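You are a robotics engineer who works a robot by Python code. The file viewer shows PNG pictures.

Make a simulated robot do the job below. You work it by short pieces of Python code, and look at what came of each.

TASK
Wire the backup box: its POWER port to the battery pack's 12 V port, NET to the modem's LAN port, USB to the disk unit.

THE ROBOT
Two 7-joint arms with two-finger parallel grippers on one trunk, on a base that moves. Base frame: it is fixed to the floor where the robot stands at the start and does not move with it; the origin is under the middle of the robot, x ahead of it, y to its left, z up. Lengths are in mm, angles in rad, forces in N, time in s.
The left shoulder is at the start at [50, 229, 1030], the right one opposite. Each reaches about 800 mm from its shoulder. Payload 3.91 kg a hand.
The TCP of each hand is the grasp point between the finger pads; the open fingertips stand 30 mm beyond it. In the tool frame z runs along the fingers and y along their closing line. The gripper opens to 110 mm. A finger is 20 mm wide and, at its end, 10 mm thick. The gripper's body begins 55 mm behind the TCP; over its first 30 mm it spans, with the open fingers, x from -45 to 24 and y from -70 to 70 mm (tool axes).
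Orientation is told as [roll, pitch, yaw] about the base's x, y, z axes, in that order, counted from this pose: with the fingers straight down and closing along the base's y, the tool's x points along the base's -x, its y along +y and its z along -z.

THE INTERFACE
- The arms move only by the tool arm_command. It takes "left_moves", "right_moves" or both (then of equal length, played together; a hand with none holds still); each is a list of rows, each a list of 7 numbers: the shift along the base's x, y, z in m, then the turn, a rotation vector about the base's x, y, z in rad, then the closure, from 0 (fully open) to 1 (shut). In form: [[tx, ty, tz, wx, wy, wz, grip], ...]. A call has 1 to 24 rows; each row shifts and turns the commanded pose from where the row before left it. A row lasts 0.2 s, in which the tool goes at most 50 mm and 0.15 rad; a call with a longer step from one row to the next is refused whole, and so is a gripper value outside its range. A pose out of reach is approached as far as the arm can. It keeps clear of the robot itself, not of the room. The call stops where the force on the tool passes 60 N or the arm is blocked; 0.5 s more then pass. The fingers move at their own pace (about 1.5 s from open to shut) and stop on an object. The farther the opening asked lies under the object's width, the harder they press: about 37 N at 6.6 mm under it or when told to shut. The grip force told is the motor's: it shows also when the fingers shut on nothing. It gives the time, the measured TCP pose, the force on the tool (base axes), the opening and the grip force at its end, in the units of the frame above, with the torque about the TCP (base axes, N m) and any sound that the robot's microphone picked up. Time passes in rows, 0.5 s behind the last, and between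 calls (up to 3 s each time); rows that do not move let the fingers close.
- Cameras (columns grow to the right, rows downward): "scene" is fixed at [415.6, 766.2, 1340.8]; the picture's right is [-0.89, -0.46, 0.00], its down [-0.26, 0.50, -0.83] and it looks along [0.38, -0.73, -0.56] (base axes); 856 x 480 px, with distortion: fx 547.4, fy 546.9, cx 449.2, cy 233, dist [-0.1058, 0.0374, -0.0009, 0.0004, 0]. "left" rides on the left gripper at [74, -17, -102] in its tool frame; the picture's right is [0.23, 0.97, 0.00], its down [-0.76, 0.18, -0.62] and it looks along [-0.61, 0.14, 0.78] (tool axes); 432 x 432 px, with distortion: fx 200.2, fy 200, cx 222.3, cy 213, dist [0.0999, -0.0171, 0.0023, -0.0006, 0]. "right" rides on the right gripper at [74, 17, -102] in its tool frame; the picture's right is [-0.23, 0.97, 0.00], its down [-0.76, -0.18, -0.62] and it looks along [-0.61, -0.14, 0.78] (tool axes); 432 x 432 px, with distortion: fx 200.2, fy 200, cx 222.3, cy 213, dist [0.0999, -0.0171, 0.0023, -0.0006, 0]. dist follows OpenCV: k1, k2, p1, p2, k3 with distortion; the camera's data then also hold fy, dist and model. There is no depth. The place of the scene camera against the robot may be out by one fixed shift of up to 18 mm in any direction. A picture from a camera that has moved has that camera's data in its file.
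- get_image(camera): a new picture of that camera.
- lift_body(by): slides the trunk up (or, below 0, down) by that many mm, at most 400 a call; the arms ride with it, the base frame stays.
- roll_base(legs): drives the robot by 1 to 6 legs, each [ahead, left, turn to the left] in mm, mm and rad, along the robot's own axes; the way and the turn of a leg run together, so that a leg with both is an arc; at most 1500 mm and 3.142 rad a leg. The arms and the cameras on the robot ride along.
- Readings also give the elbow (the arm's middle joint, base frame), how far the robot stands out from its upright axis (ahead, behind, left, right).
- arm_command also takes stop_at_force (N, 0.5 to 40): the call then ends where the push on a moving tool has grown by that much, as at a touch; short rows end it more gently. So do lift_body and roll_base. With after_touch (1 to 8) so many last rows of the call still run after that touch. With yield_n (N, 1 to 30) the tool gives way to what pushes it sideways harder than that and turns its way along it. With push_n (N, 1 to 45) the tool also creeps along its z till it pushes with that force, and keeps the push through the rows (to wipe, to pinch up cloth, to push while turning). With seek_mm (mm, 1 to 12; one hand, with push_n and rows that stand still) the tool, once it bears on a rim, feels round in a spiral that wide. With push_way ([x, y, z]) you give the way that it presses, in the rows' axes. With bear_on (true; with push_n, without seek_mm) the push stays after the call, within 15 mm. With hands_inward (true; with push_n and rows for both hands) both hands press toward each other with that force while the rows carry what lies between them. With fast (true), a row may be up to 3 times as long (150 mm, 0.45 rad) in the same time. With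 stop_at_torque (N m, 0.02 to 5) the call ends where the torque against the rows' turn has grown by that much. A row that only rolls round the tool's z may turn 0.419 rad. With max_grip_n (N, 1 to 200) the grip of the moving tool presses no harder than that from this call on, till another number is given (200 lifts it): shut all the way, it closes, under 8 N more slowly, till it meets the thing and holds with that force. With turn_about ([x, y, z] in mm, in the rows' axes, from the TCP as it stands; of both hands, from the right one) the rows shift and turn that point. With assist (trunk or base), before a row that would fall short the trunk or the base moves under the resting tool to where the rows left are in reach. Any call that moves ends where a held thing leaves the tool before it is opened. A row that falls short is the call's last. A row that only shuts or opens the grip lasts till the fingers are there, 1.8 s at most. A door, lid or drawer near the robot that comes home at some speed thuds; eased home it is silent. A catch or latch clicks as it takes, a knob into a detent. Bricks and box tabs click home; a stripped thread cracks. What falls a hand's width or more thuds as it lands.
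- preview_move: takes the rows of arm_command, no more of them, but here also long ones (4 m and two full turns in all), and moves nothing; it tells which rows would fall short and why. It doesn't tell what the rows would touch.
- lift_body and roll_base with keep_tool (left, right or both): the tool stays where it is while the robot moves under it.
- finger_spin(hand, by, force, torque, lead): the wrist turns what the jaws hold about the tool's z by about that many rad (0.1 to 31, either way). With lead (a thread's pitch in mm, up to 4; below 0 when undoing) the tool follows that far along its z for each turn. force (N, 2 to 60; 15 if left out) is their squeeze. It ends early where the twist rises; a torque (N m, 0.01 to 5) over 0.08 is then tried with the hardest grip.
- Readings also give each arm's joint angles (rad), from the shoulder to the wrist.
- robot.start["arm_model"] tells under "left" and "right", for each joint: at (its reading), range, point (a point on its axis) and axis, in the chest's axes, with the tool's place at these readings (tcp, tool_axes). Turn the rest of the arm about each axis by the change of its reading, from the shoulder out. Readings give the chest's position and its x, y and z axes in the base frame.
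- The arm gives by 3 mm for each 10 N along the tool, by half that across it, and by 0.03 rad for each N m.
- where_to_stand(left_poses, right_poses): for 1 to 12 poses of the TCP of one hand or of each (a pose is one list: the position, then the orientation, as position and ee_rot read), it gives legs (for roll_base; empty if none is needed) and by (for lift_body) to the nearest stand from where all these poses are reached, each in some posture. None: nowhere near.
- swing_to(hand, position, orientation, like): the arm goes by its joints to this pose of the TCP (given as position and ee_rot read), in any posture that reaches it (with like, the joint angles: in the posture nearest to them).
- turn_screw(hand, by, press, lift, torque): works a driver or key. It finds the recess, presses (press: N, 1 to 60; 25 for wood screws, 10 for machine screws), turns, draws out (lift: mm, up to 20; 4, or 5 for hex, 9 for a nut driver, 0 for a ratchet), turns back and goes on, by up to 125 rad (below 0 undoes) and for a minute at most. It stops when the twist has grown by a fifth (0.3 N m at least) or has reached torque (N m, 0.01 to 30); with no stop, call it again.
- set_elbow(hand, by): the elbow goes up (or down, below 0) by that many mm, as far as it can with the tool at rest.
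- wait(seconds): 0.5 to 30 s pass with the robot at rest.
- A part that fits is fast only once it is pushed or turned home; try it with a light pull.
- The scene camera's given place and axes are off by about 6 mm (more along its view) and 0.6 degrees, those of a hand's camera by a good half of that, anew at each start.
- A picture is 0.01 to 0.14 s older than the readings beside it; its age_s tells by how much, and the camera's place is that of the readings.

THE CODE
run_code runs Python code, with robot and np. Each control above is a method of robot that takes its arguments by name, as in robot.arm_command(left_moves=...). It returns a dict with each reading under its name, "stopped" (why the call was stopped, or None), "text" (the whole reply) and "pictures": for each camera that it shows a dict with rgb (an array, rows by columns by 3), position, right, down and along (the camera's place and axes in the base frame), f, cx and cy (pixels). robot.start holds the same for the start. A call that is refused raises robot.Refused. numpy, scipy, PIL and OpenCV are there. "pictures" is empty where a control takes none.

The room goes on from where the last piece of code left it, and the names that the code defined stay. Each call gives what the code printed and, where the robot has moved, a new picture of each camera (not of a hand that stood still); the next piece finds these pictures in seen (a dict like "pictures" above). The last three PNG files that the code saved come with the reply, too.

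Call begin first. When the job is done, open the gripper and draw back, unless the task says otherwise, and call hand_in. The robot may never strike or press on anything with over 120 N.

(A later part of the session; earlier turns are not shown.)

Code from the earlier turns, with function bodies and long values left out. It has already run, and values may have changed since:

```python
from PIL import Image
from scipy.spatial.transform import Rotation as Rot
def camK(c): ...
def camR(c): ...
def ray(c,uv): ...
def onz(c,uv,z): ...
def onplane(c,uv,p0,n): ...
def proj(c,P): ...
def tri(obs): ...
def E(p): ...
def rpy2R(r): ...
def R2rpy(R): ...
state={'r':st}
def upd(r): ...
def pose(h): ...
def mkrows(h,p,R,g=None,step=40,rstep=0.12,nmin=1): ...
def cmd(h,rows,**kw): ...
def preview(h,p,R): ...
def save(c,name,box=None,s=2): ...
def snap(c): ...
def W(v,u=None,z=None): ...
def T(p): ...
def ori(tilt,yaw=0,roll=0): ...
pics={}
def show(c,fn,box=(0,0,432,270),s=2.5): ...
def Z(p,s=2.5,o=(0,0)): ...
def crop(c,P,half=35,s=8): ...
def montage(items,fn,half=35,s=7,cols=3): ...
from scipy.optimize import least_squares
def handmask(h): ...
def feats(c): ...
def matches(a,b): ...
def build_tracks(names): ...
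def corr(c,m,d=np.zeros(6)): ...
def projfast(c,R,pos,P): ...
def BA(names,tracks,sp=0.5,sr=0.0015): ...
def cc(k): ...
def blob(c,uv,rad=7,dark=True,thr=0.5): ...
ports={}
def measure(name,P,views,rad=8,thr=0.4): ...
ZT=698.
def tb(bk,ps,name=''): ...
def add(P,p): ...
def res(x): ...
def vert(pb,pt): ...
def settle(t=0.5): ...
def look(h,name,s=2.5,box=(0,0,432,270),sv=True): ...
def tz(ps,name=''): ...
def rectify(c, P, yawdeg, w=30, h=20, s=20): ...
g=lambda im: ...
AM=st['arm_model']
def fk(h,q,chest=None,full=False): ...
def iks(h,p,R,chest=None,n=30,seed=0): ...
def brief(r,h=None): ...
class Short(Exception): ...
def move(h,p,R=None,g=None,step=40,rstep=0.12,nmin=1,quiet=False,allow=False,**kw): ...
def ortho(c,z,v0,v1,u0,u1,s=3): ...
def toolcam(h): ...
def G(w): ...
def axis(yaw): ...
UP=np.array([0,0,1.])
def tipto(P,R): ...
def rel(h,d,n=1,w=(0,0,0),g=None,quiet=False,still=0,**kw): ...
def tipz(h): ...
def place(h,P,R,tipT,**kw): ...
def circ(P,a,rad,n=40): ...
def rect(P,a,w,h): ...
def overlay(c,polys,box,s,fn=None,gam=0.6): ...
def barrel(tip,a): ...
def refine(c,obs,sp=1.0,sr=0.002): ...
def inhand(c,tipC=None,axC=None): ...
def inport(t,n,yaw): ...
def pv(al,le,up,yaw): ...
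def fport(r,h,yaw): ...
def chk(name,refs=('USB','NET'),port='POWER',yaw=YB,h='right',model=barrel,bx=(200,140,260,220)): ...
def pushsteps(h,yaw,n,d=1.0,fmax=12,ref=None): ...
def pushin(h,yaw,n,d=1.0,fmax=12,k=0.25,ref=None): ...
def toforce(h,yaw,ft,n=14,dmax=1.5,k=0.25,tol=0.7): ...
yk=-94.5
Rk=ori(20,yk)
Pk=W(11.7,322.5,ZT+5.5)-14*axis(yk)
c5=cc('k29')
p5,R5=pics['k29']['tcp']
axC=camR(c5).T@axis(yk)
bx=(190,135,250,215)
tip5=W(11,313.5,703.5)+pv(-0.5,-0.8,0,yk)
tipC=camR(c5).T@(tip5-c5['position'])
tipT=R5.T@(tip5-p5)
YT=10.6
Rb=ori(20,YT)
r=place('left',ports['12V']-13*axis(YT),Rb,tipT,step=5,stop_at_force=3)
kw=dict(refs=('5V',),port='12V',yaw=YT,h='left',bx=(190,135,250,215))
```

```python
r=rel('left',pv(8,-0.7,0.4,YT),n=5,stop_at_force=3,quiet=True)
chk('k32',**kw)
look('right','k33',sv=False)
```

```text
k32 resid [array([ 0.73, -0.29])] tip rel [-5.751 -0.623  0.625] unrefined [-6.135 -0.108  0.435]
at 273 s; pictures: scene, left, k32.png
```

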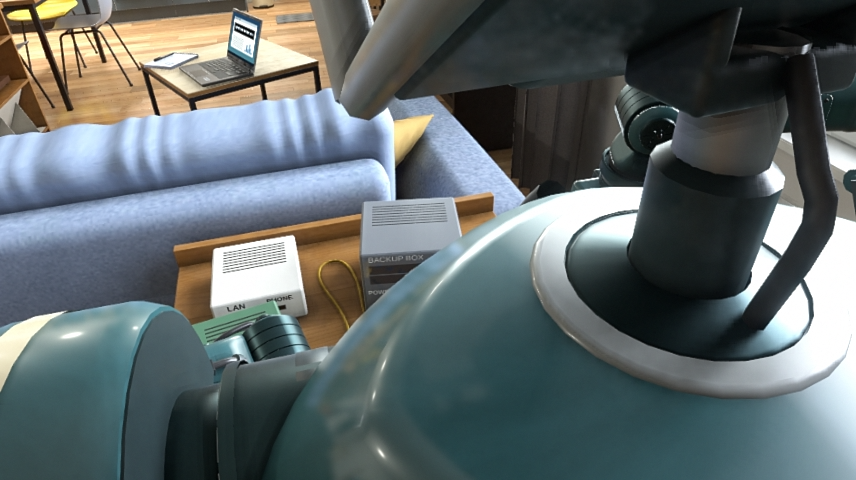

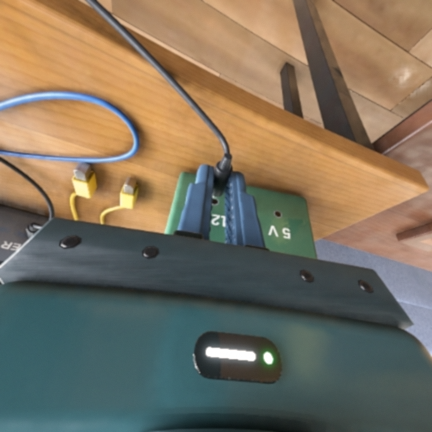

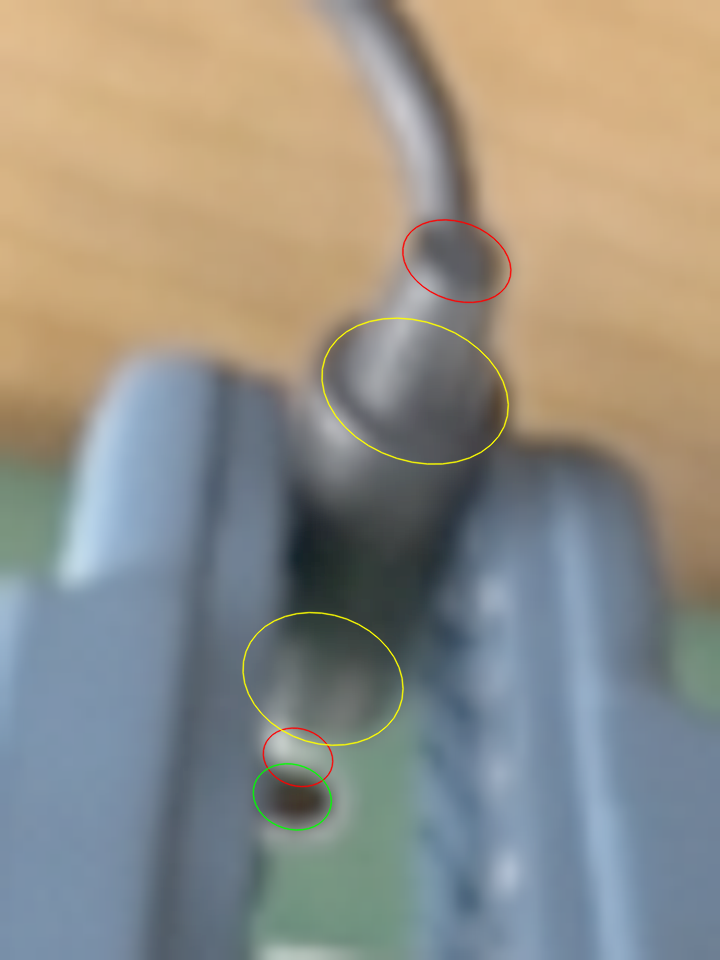

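```python
r=rel('left',pv(1,0.4,-0.4,YT),n=2,quiet=True)
p0=pose('left')[0]
r=rel('left',pv(12,0,0,YT),n=16,stop_at_force=3); print(fport(r,'left',YT),(pose('left')[0]-p0)@axis(YT))
chk('k34',**kw)
pushin('left',YT,5,d=1.0,fmax=7)
chk('k35',**kw)
```

```text
left t 277.6 vuz [-10.3 505.  758.9] roll/tilt/yaw [ 0.2 19.1 11. ] F [ 1.   0.  -2.4] T [-0.    0.07  0.07] w 10.8 ff 36.9 stop stopped in row 16 (left hand): the force on the tool changed by as much as was asked; the commanded pose now lies on the row's line, as far along as the tool got
   !! stopped in row 16 (left hand): the force on the tool changed by as much as was asked; the commanded pose now lies on the row's line, as far along as the tool got
[ 1.  -0.2 -2.4] 8.504715951129473
k34 resid [array([0.56, 1.05])] tip rel [ 2.84   0.091 -0.498] unrefined [3.119 0.676 0.274]
0 d [ 0.3 -0.1 -0.1] F [-2.6  0.2 -3.6] T [0.04 0.15 0.03] []
1 d [ 1.3 -1.4 -0.6] F [-2.1  2.7 -1.2] T [0.08 0.11 0.08] []
2 d [ 2.7 -0.4  0. ] F [-4.6  0.6 -0.6] T [ 0.06  0.15 -0.02] []
3 d [ 2.9 -0.3  0. ] F [-5.5  1.5 -0.7] T [0.02 0.17 0.03] []
4 d [ 3.4 -0.2 -0.4] F [-6.9  0.2 -0.8] T [0.04 0.17 0.03] []
k35 resid [array([0.54, 0.26])] tip rel [ 6.685  0.467 -1.224] unrefined [ 6.619  0.895 -1.016]
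at 284 s; pictures: scene, left, k34.png, k35.png
```

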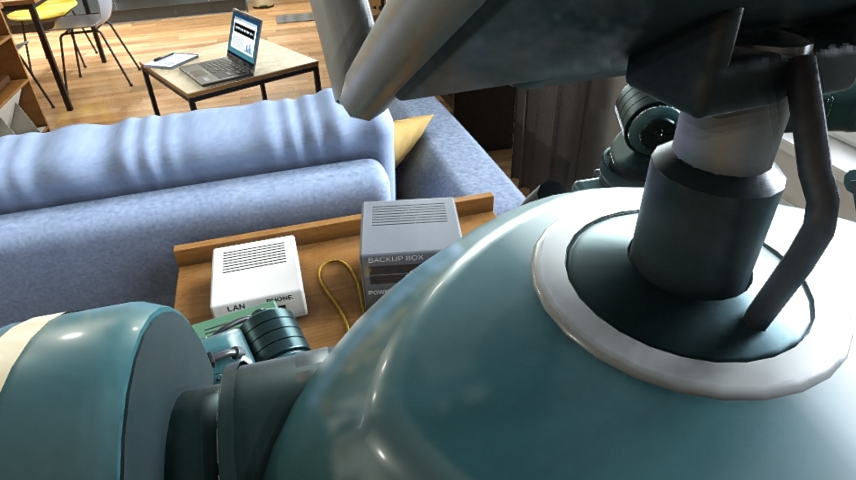

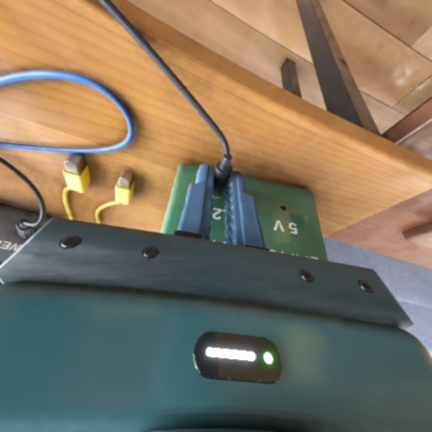

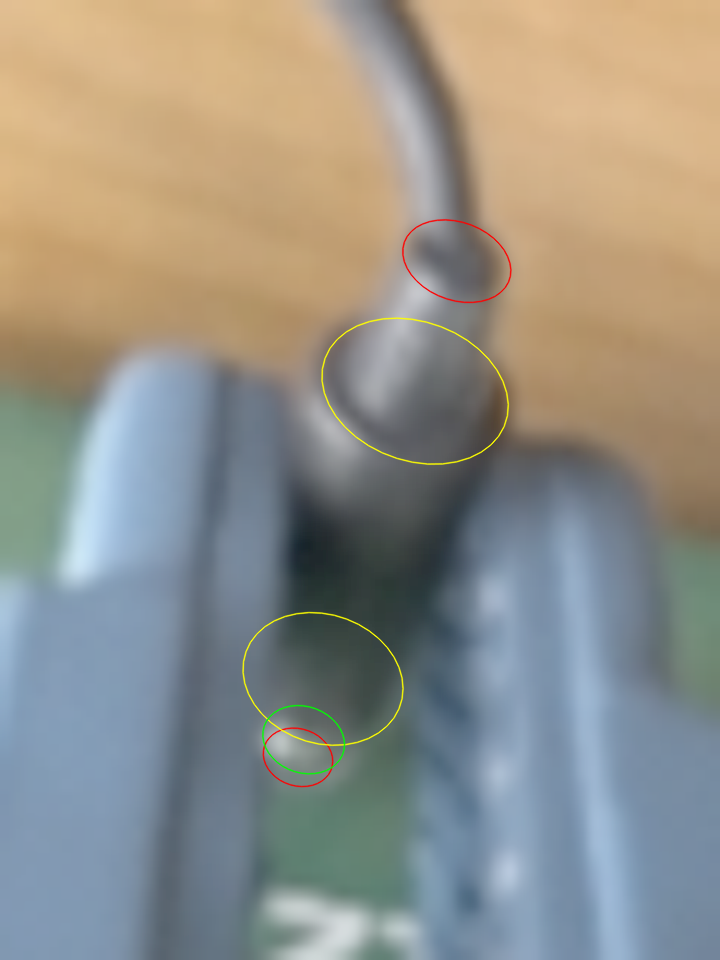

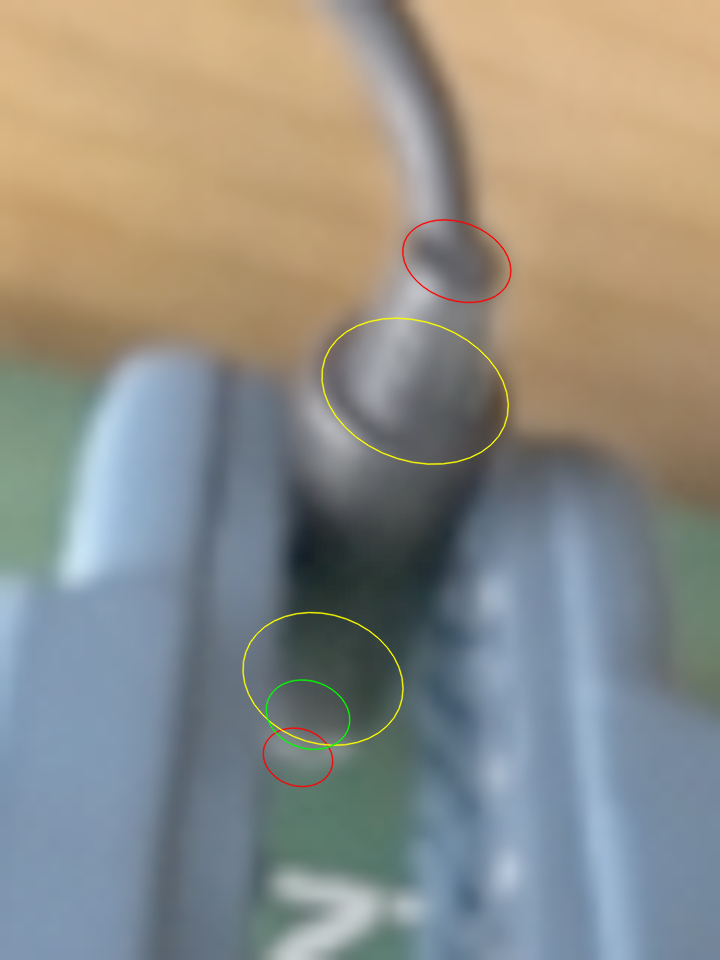

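```python
pushin('left',YT,8,d=1.0,fmax=14)
chk('k36',**kw)
```

```text
0 d [0.4 0.1 0.1] F [-7.3  1.3 -0.6] T [0.05 0.23 0.04] []
1 d [0.6 0.  0.1] F [-8.8  0.4 -0.3] T [0.05 0.24 0.01] []
2 d [ 0.7 -0.4 -0.4] F [-9.9  1.  -0.1] T [0.03 0.26 0.  ] []
3 d [ 0.9 -0.3 -0.3] F [-10.7  -0.4   1.5] T [0.04 0.27 0.03] []
4 d [ 1.4 -0.4 -0.3] F [-12.1   1.6   0.6] T [0.07 0.28 0.05] []
5 d [ 4.8 -0.7 -0.4] F [-8.4  0.1 -0.1] T [ 0.01  0.23 -0.01] []
6 d [ 5.  -0.4 -1. ] F [-8.8  0.3  0.1] T [0.01 0.23 0.04] ['heard: snap']
7 d [ 5.6 -0.4 -0.9] F [-9.9 -0.1 -2.4] T [-0.    0.32 -0.01] []
k36 resid [array([0.4 , 0.22])] tip rel [12.829  0.909 -1.986] unrefined [12.793  1.22  -1.818]
at 293 s; pictures: scene, left, k36.png
```

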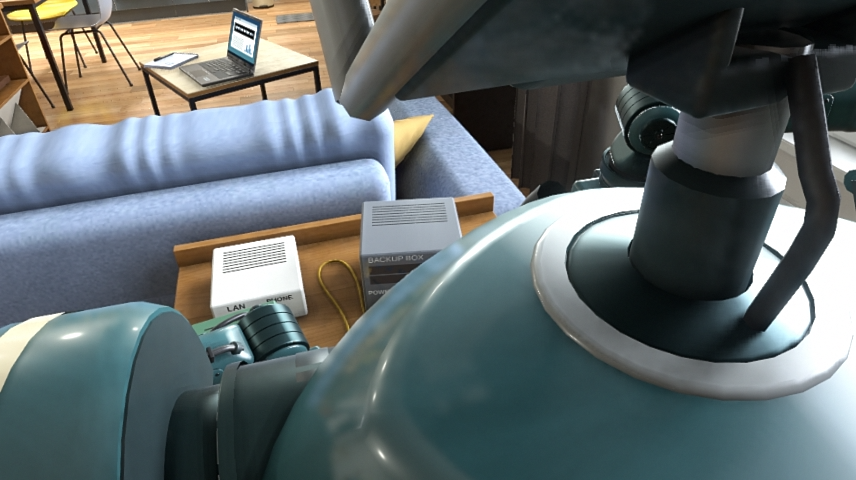

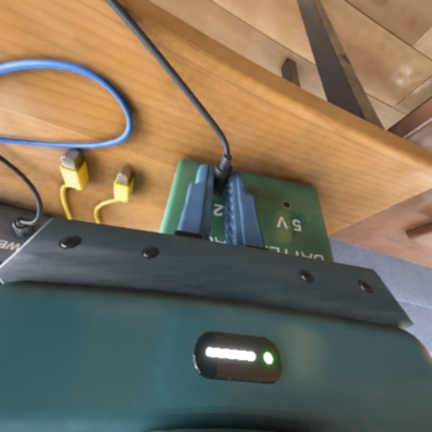

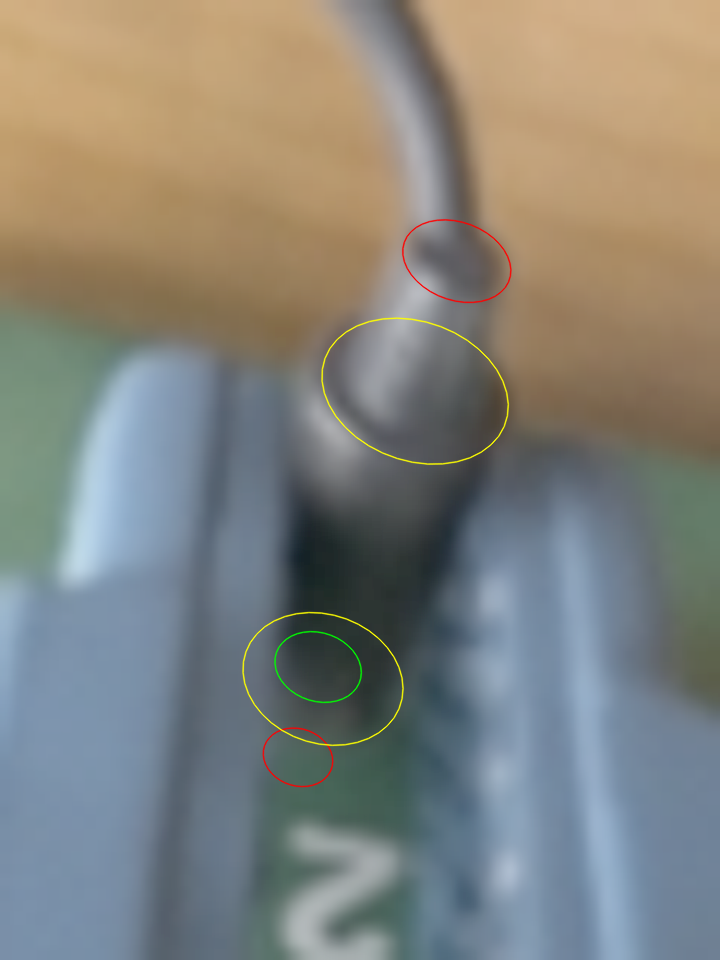

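```python
toforce('left',YT,-12); toforce('left',YT,2.5); chk('k37',**kw)
toforce('left',YT,-5); toforce('left',YT,0)
r=rel('left',[0,0,0],g=G(28),still=2)
r=rel('left',pv(-12,0,35,YT),n=5,stop_at_force=4)
r=rel('left',pv(-15,0,30,YT),n=2,g=0,still=3)
c=look('left','k38')
r=move('left',W(-20,470,880),ori(10,0))
r=move('left',W(50,390,880),ori(0,0)); c=look('left','k39')
Image.fromarray(ortho(cc('k39'),ZT+4,-80,240,200,600,3)).save('a.png')
```

```text
[(0.0, [-11.2, -0.9, -0.1]), (0.0, [-12.3, -0.4, 0.4])]
[(-0.1, [-9.8, 0.5, -0.9]), (-0.1, [-7.3, -0.9, -2.0]), (-0.2, [-5.8, -0.3, -0.7]), (-0.3, [0.0, -2.2, -1.9]), (-0.4, [2.0, -0.7, 1.4])]
k37 resid [array([0.87, 0.89])] tip rel [12.096  0.439 -1.131] unrefined [12.191  1.187 -0.485]
[(0.1, [1.5, -0.6, 0.3]), (0.2, [-2.9, -1.3, 0.4]), (0.3, [-5.8, -0.1, 2.5]), (0.3, [-4.9, 0.4, 1.5])]
[(-0.1, [-2.1, -1.2, 0.8]), (-0.1, [-0.4, -0.4, -0.5])]
left t 311.2 vuz [ -2.1 505.9 757.1] roll/tilt/yaw [ 0.2 19.8 10.9] F [ 0.1 -0.3 -0.6] T [-0.04 -0.03 -0.01] w 28.0 ff 0.0 stop None
left t 313.1 vuz [-14.7 504.  792.7] roll/tilt/yaw [ 0.2 19.9 10.9] F [ 0.7 -0.3 -0.4] T [-0.01 -0.01 -0.02] w 28.0 ff 0.1 stop None
left t 314.6 vuz [-29.8 501.1 823.5] roll/tilt/yaw [ 0.  20.1 10.7] F [ 0.5  0.2 -0.2] T [ 0.01  0.01 -0.01] w 107.7 ff 1.1 stop None
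left t 316.2 vuz [-19.9 470.4 880.1] roll/tilt/yaw [0.1 9.5 0. ] F [0.5 0.4 0.7] T [ 0.   -0.03  0.03] w 109.6 ff 0.0 stop None
left t 317.3 vuz [ 51.2 389.8 880.6] roll/tilt/yaw [ 0.2 -0.1  0.1] F [-0.6 -0.6 -0.6] T [ 0.02  0.02 -0.03] w 109.6 ff 0.0 stop None
at 318 s; pictures: scene, left, k38.png, k39.png, a.png
```

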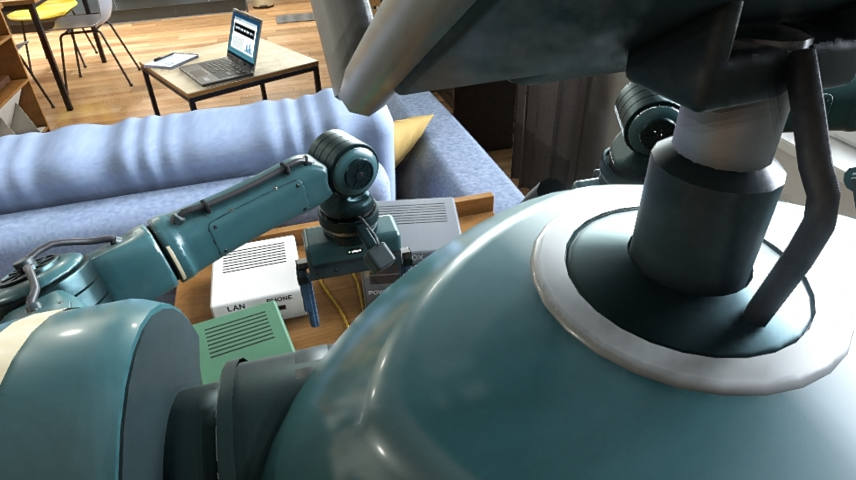

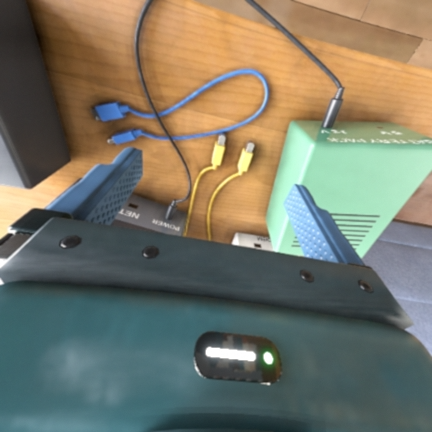

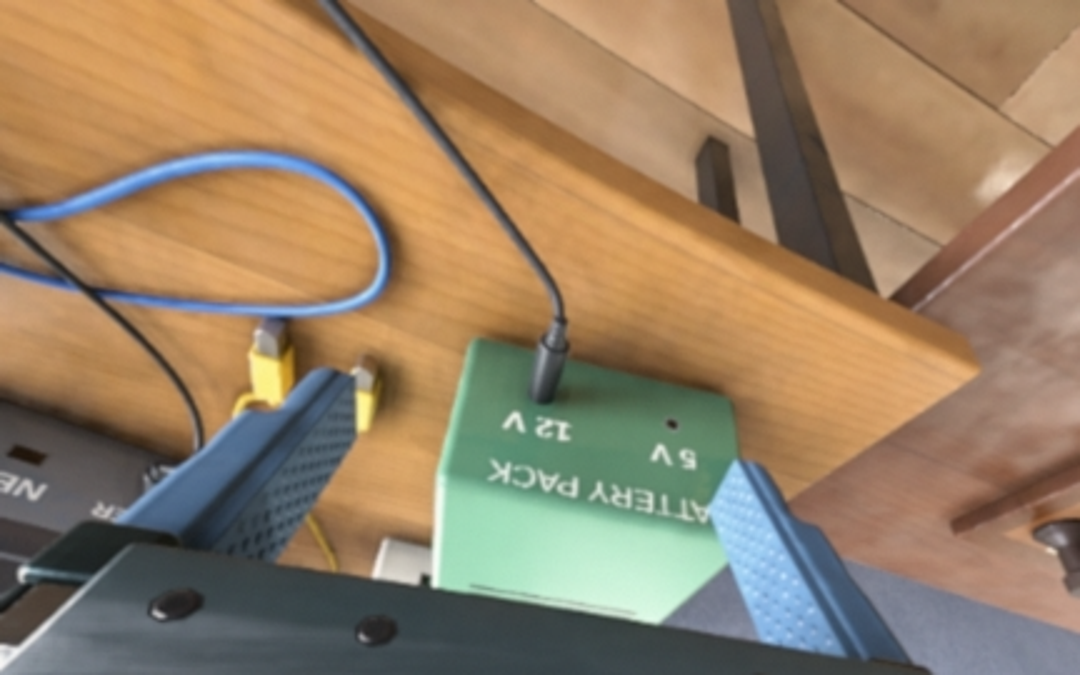

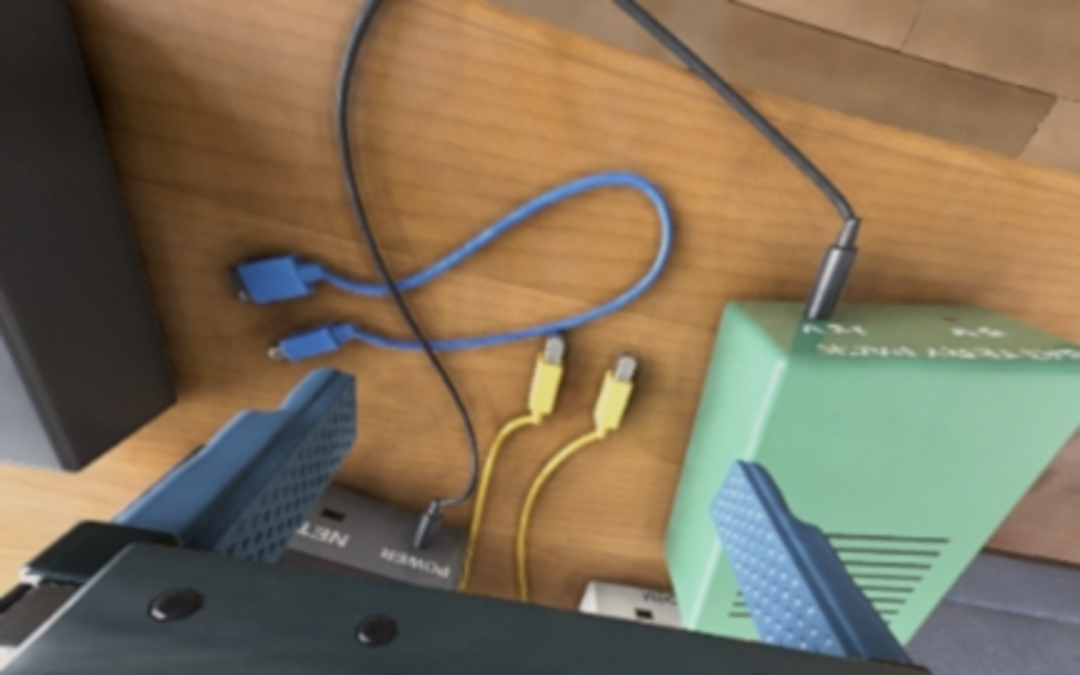

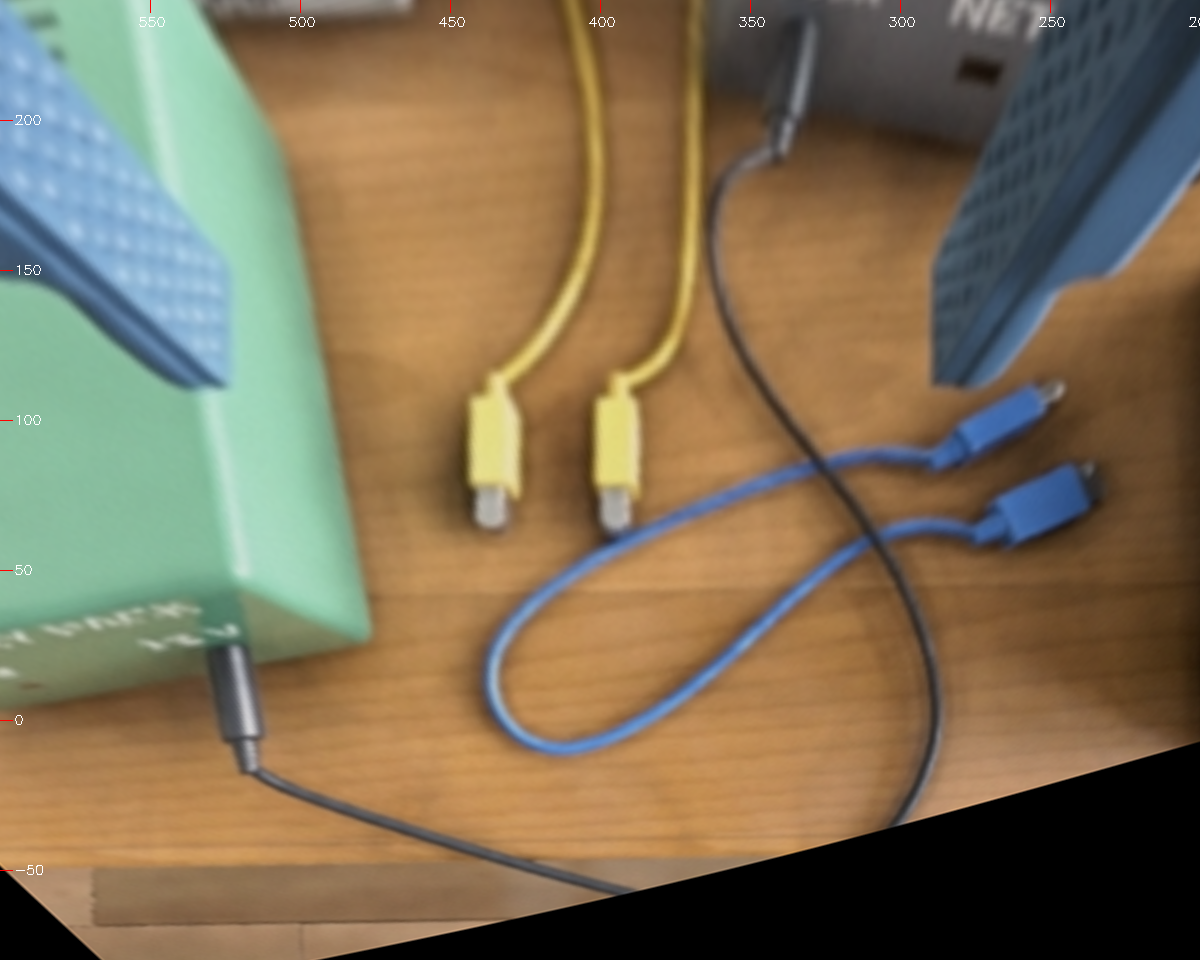

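```python
def iknear(h,p,R,q0,chest=None):
    rg=np.array(AM[h]['range']); q0=np.clip(q0,rg[:,0]+1e-3,rg[:,1]-1e-3); mid=rg.mean(1);hw=(rg[:,1]-rg[:,0])/2
    def f(q):
        pp,RR=fk(h,q,chest); return np.r_[(pp-p),200*Rot.from_matrix(RR@R.T).as_rotvec(),1.0*(q-q0),0.5*((q-mid)/hw)**3]
    s=least_squares(f,q0,bounds=(rg[:,0],rg[:,1]),max_nfev=80); q=s.x
    return q,np.abs(s.fun[:6]).max(),np.minimum(q-rg[:,0],rg[:,1]-q).min()
def frame(x,z): return np.array([x,np.cross(z,x),z]).T
F=W(60,340,900)
for psi in (0,30,60,90):
    a=axis(psi); zt=axis(psi-90)
    R1=frame(a,zt); p1=F+11.5*a-27*zt
    R2=ori(23,psi); p2=F-16*a-24*R2[:,2]
    print(psi,'L',[(round(o[0],2),o[1].round(2).tolist(),o[2].round().tolist()) for o in iks('left',p1,R1,n=8)[:2]])
    print('   R',iknear('right',p2,R2,np.array(state['r']['right_joint angles'])))
print(state['r']['left_joint angles'])
```

```text
0 L [(np.float64(1.0), [0.71, 0.6, -0.97, 1.39, -0.6, 0.97, -0.11], [-182.0, 713.0, 940.0]), (np.float64(0.0), [0.74, 0.62, -1.02, 1.39, 2.58, -0.95, 3.0], [-179.0, 717.0, 946.0])]
   R (array([ 1.726,  0.203, -1.845,  1.813,  1.25 , -1.326,  1.687]), np.float64(0.0037484575701905555), np.float64(0.6046841969151135))
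30 L [(np.float64(0.67), [0.56, 0.79, -1.07, 1.84, -0.07, 0.17, -0.64], [-233.0, 759.0, 943.0]), (np.float64(0.67), [0.42, 0.72, -0.87, 1.84, -0.79, 0.23, -0.01], [-254.0, 743.0, 915.0])]
   R (array([ 1.715,  0.364, -1.845,  1.886,  1.264, -1.113,  1.106]), np.float64(0.0035147099210917077), np.float64(0.6275020314332345))
60 L [(np.float64(0.45), [-0.0, 0.35, -0.61, 2.06, -0.34, -0.33, -0.96], [-347.0, 648.0, 839.0]), (np.float64(0.45), [0.18, 0.54, -0.84, 2.06, -0.72, -0.46, -0.4], [-302.0, 697.0, 866.0])]
   R (array([ 1.666,  0.466, -1.799,  1.817,  1.473, -0.989,  0.346]), np.float64(0.006876350374631882), np.float64(0.6963420392434545))
90 L [(np.float64(0.54), [0.38, 0.33, -1.22, 1.97, -1.04, -1.3, -0.21], [-247.0, 635.0, 858.0]), (np.float64(0.41), [-0.1, 0.01, -0.72, 1.97, -1.27, -0.76, -0.48], [-379.0, 539.0, 823.0])]
   R (array([ 1.546,  0.463, -1.651,  1.627,  1.714, -1.114, -0.448]), np.float64(0.013040317071438058), np.float64(0.8648752377388741))
[1.229, 0.401, -1.319, 1.623, 1.26, -1.696, 1.159]
at 318 s; pictures: none, as the robot has not moved
```

```python
psi=85; F=W(70,340,910); aH=axis(psi); R1=frame(aH,axis(psi-90)); p1=F+11.5*aH-27*R1[:,2]
R2=ori(23,psi); p2=F-16*aH-24*R2[:,2]
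r=move('left',W(40,380,900),ori(0,-95),g=G(8))
r=move('left',p1,R1); print(r['left_joint angles'],T(r['left_elbow']))
r=move('right',p2-90*R2[:,2]-60*aH,R2,g=G(28)); print(r['right_joint angles'])
print(preview('right',p2,R2))
look('left','h1'); look('right','h2')
```

```text
left t 321.1 vuz [ 40.5 379.2 900.8] roll/tilt/yaw [  0.1   0.1 -94.9] F [ 0.1 -0.6 -0.1] T [ 0.01 -0.05  0.  ] w 8.5 ff 0.1 stop None
left t 324.3 vuz [ 42.1 353.8 908.5] roll/tilt/yaw [ 89.9  -0.2 -95. ] F [-0.4  0.2  0.4] T [-0.01 -0.01  0.  ] w 8.5 ff 0.0 stop None
[1.185, 0.375, -1.995, 2.018, -0.548, -1.716, 0.311] [ -93.974  648.629 1009.4  ]
right t 327.3 vuz [  58.2  218.4 1014.4] roll/tilt/yaw [ 0.  22.9 85. ] F [-0.6  0.4  0.1] T [ 0.01  0.   -0.03] w 28.3 ff 0.1 stop None
[1.782, 0.735, -1.66, 1.751, 1.922, -1.239, -0.499]
every row is in reach
at 328 s; pictures: scene, right, left, h1.png, h2.png
```

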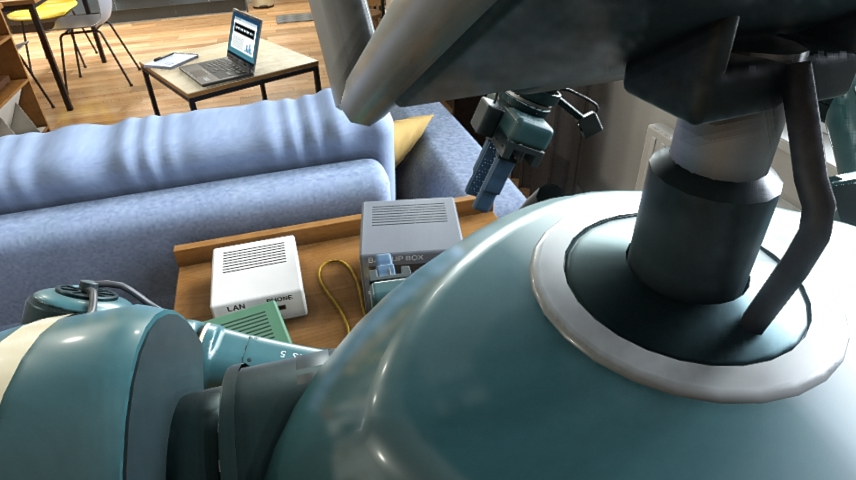

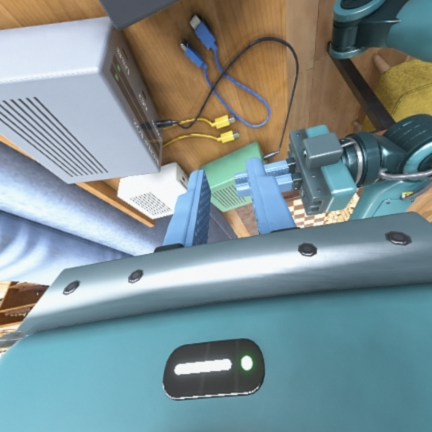

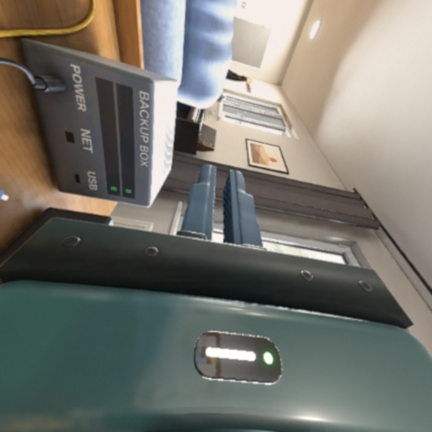

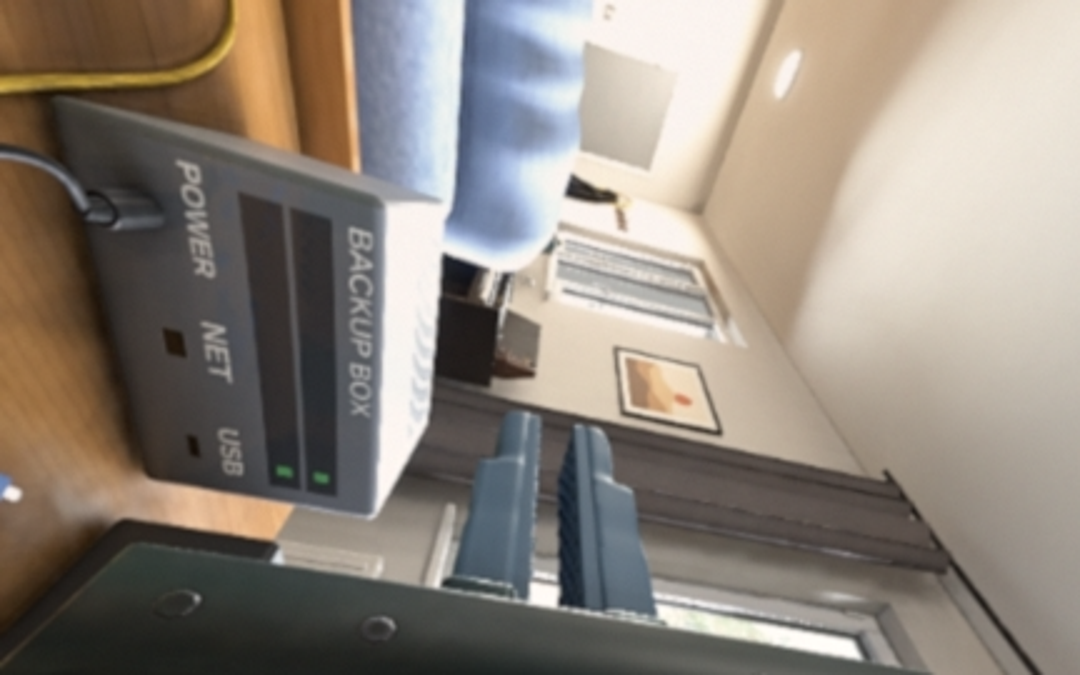

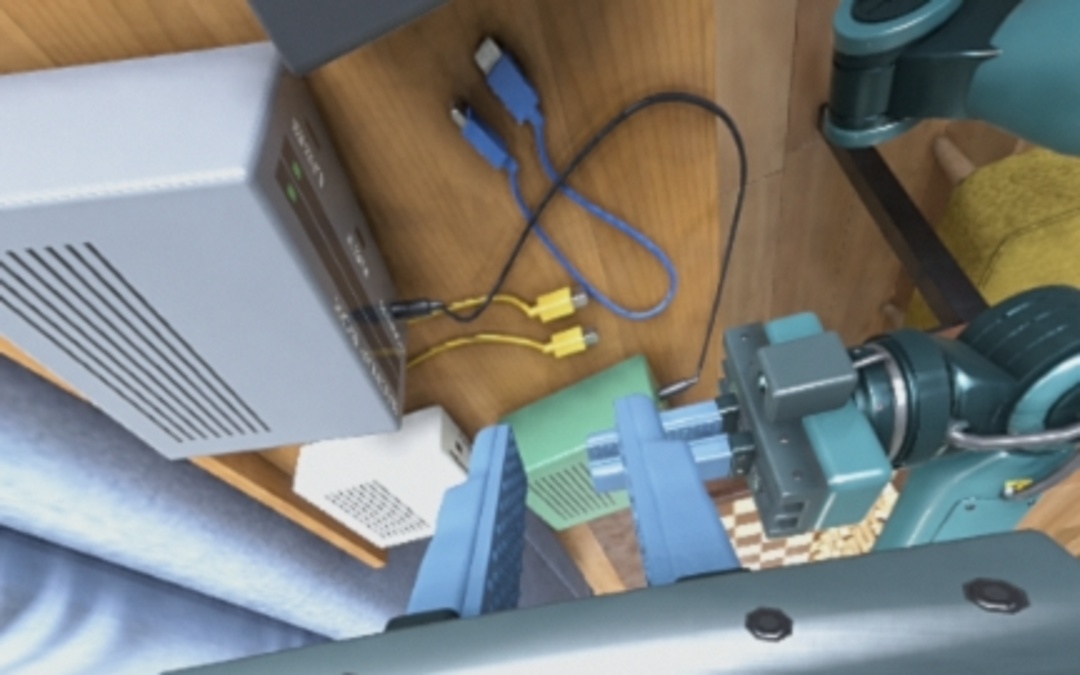

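```python
r=move('right',W(40,120,1000),R2)
r=move('left',W(40,380,900),ori(0,-95),g=G(22))
r=move('left',W(63,395,860),ori(0,0))
r=move('left',tipto(W(63.3,395.3,740),ori(0,0)),ori(0,0),step=20)
c=look('left','y1')
Image.fromarray(ortho(cc('y1'),713,30,130,360,460,9)).save('a.png')
```

```text
right t 329.5 vuz [  39.5  120.3 1000.6] roll/tilt/yaw [-0.1 23.  84.9] F [-0.3 -0.   0.4] T [-0.01 -0.01 -0.02] w 28.3 ff 0.0 stop None
left t 332.8 vuz [ 40.6 380.7 901.4] roll/tilt/yaw [ -0.2  -0.3 -94.9] F [-0.1 -0.1 -0.3] T [0.03 0.   0.  ] w 21.6 ff 0.1 stop None
left t 336.1 vuz [ 64.9 394.3 858.7] roll/tilt/yaw [ 0.3 -0.2  0.2] F [-0.2 -0.4  0.1] T [ 0.01 -0.03 -0.03] w 21.6 ff 0.0 stop None
left t 337.4 vuz [ 62.2 395.8 770.8] roll/tilt/yaw [ 0.1  0.2 -0.1] F [0.2 0.9 0.7] T [-0.    0.01 -0.03] w 21.6 ff 0.1 stop None
at 338 s; pictures: scene, right, left, y1.png, a.png
```

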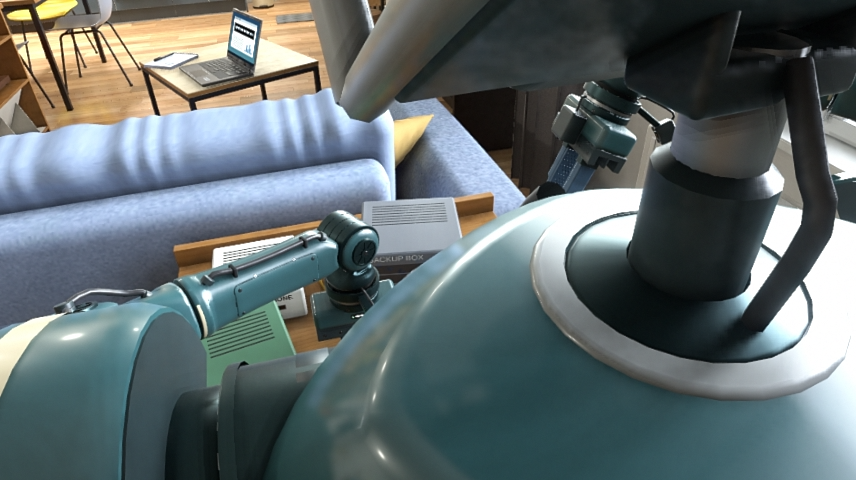

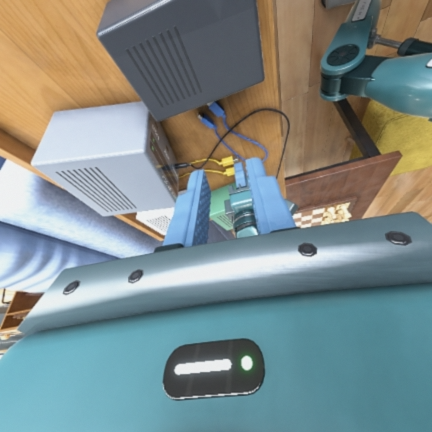

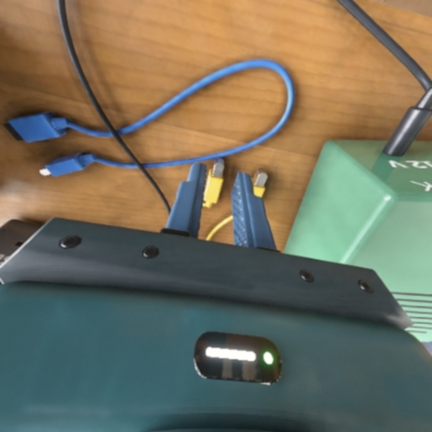

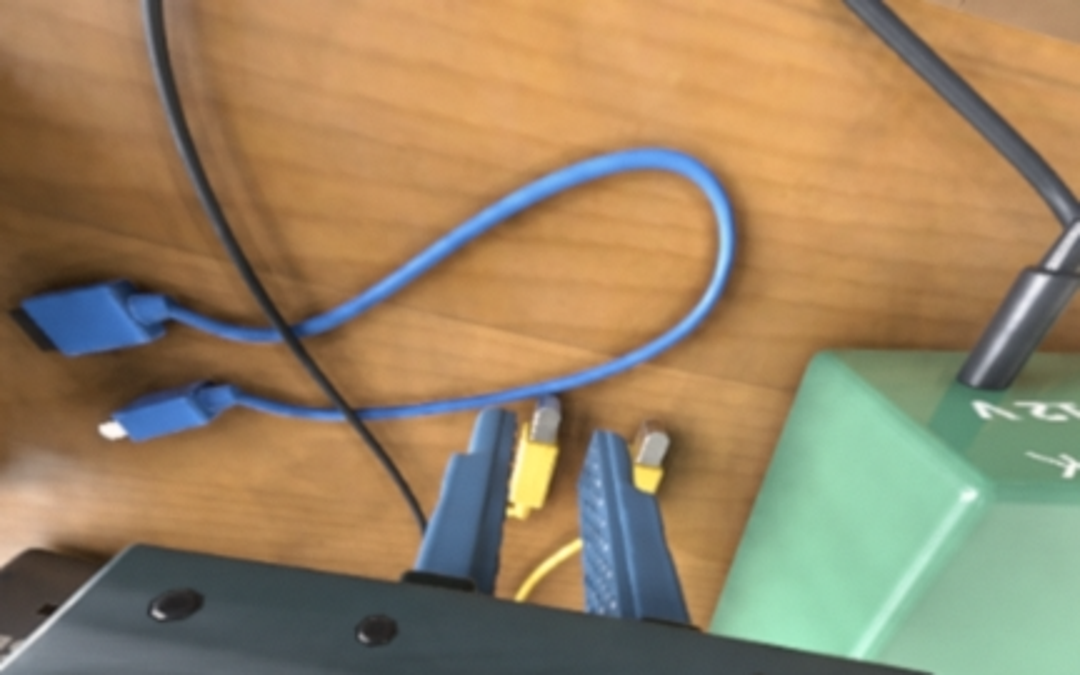

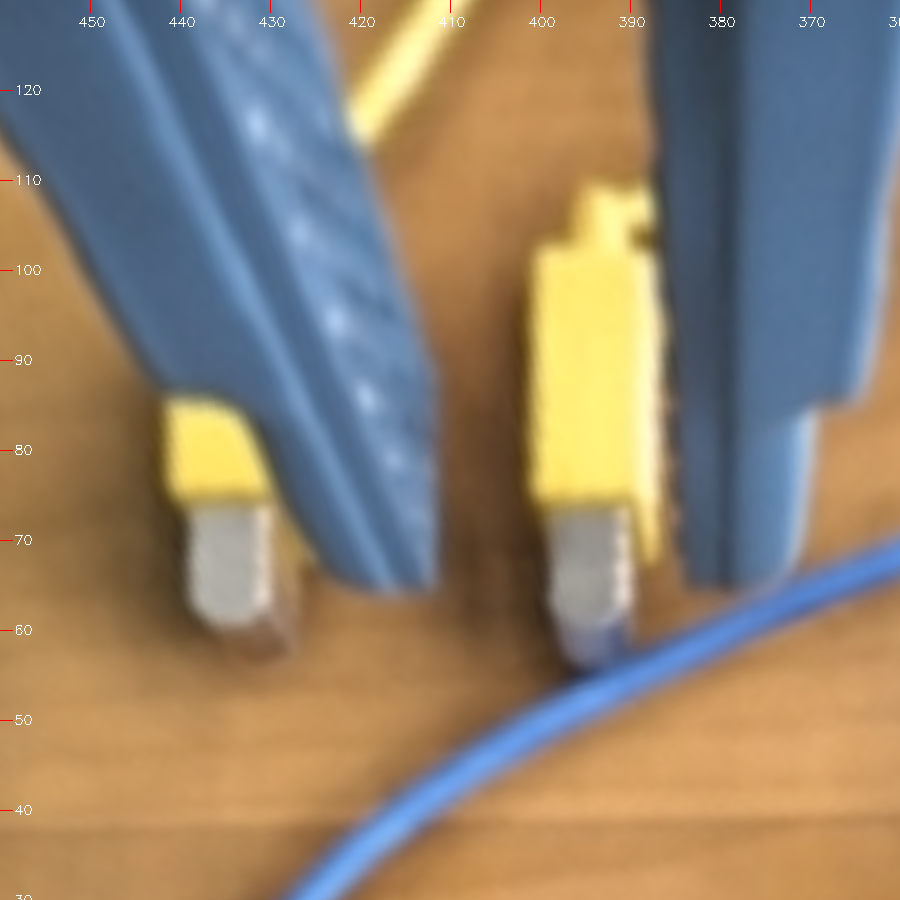

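```python
Rv=ori(0,0)
r=move('left',tipto(W(62.8,395.0,716),Rv),Rv,step=6,stop_at_force=3)
r=move('left',tipto(W(62.8,395.0,705.8),Rv),Rv,step=1.5,stop_at_force=2.5); print(tipz('left'))
c=look('left','y2',box=(170,120,290,230),s=8)
```

```text
left t 339.3 vuz [ 62.7 395.2 745. ] roll/tilt/yaw [-0.2  0.1 -0.1] F [-0.1  0.3 -0.5] T [ 0.01 -0.01  0.01] w 21.6 ff 0.0 stop None
left t 341.1 vuz [ 63.1 394.1 736.1] roll/tilt/yaw [-0.3  0.1 -0.1] F [-0.4 -0.6  0.3] T [-0.04  0.05  0.  ] w 21.6 ff 0.0 stop None
706.0804350117821
at 342 s; pictures: scene, left, y2.png
```

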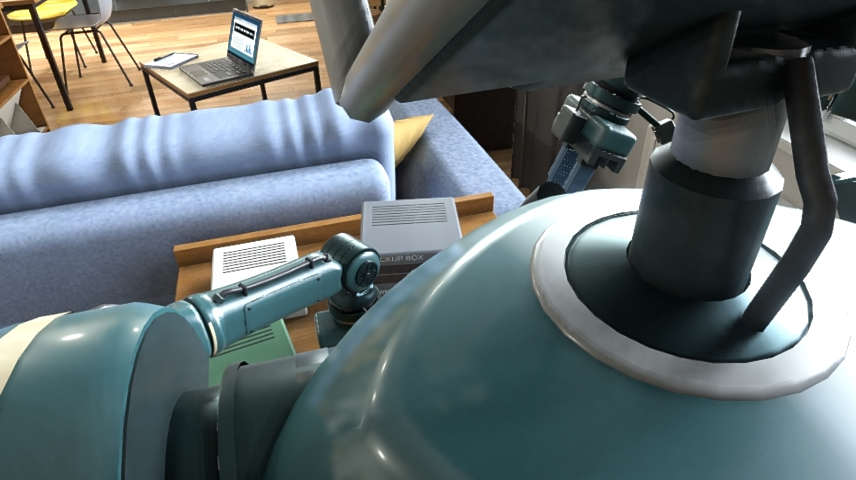

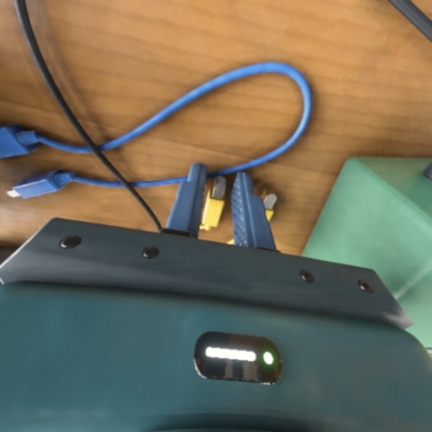

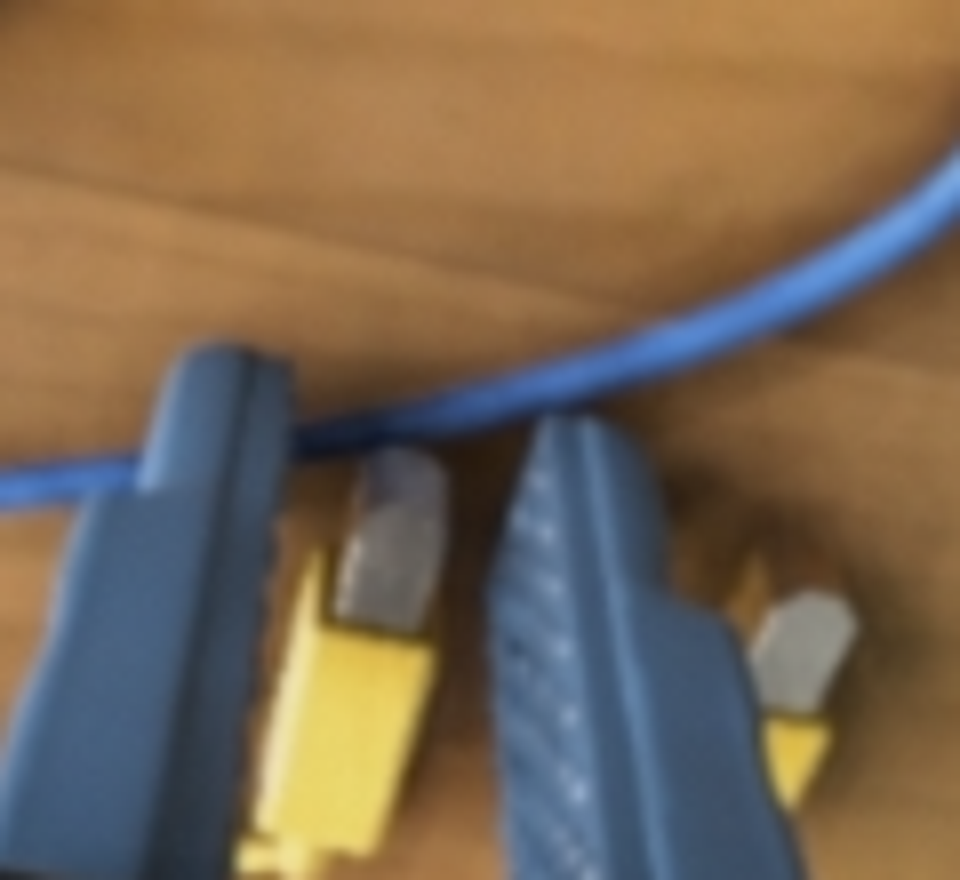

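```python
print([T(onz(cc('y2'),Z(p,8,(170,120)),703.7)) for p in [(492,575),(540,418)]],[T(onz(cc('y2'),Z(p,8,(170,120)),713)) for p in [(330,628),(435,645)]])
r=rel('left',[0,0,0],g=G(13),still=2)
r=rel('left',[0,0,0],g=1.0,still=4)
c=look('left','y3',box=(170,120,290,230),s=8)
r=rel('left',[0,0,25],n=4)
c=look('left','y4',box=(170,120,290,230),s=8)
```

```text
[array([ 71.428, 406.273, 703.7  ]), array([ 53.708, 406.135, 703.7  ])] [array([ 75.195, 390.973, 713.   ]), array([ 74.738, 401.213, 713.   ])]
left t 342.6 vuz [ 63.2 394.1 736.1] roll/tilt/yaw [-0.3  0.1 -0.1] F [-0.3  0.7  0.4] T [0.03 0.01 0.02] w 12.7 ff 0.0 stop None
left t 344.0 vuz [ 63.2 394.1 736.1] roll/tilt/yaw [-0.3  0.1 -0.1] F [0.2 0.6 0.3] T [ 0.01 -0.02  0.01] w 6.6 ff 37.4 stop None
left t 345.9 vuz [ 63.6 396.8 761.5] roll/tilt/yaw [-0.3  0.1 -0.1] F [0.7 0.  0. ] T [-0.01  0.01  0.02] w 6.6 ff 37.3 stop None
at 346 s; pictures: scene, left, y3.png, y4.png
```

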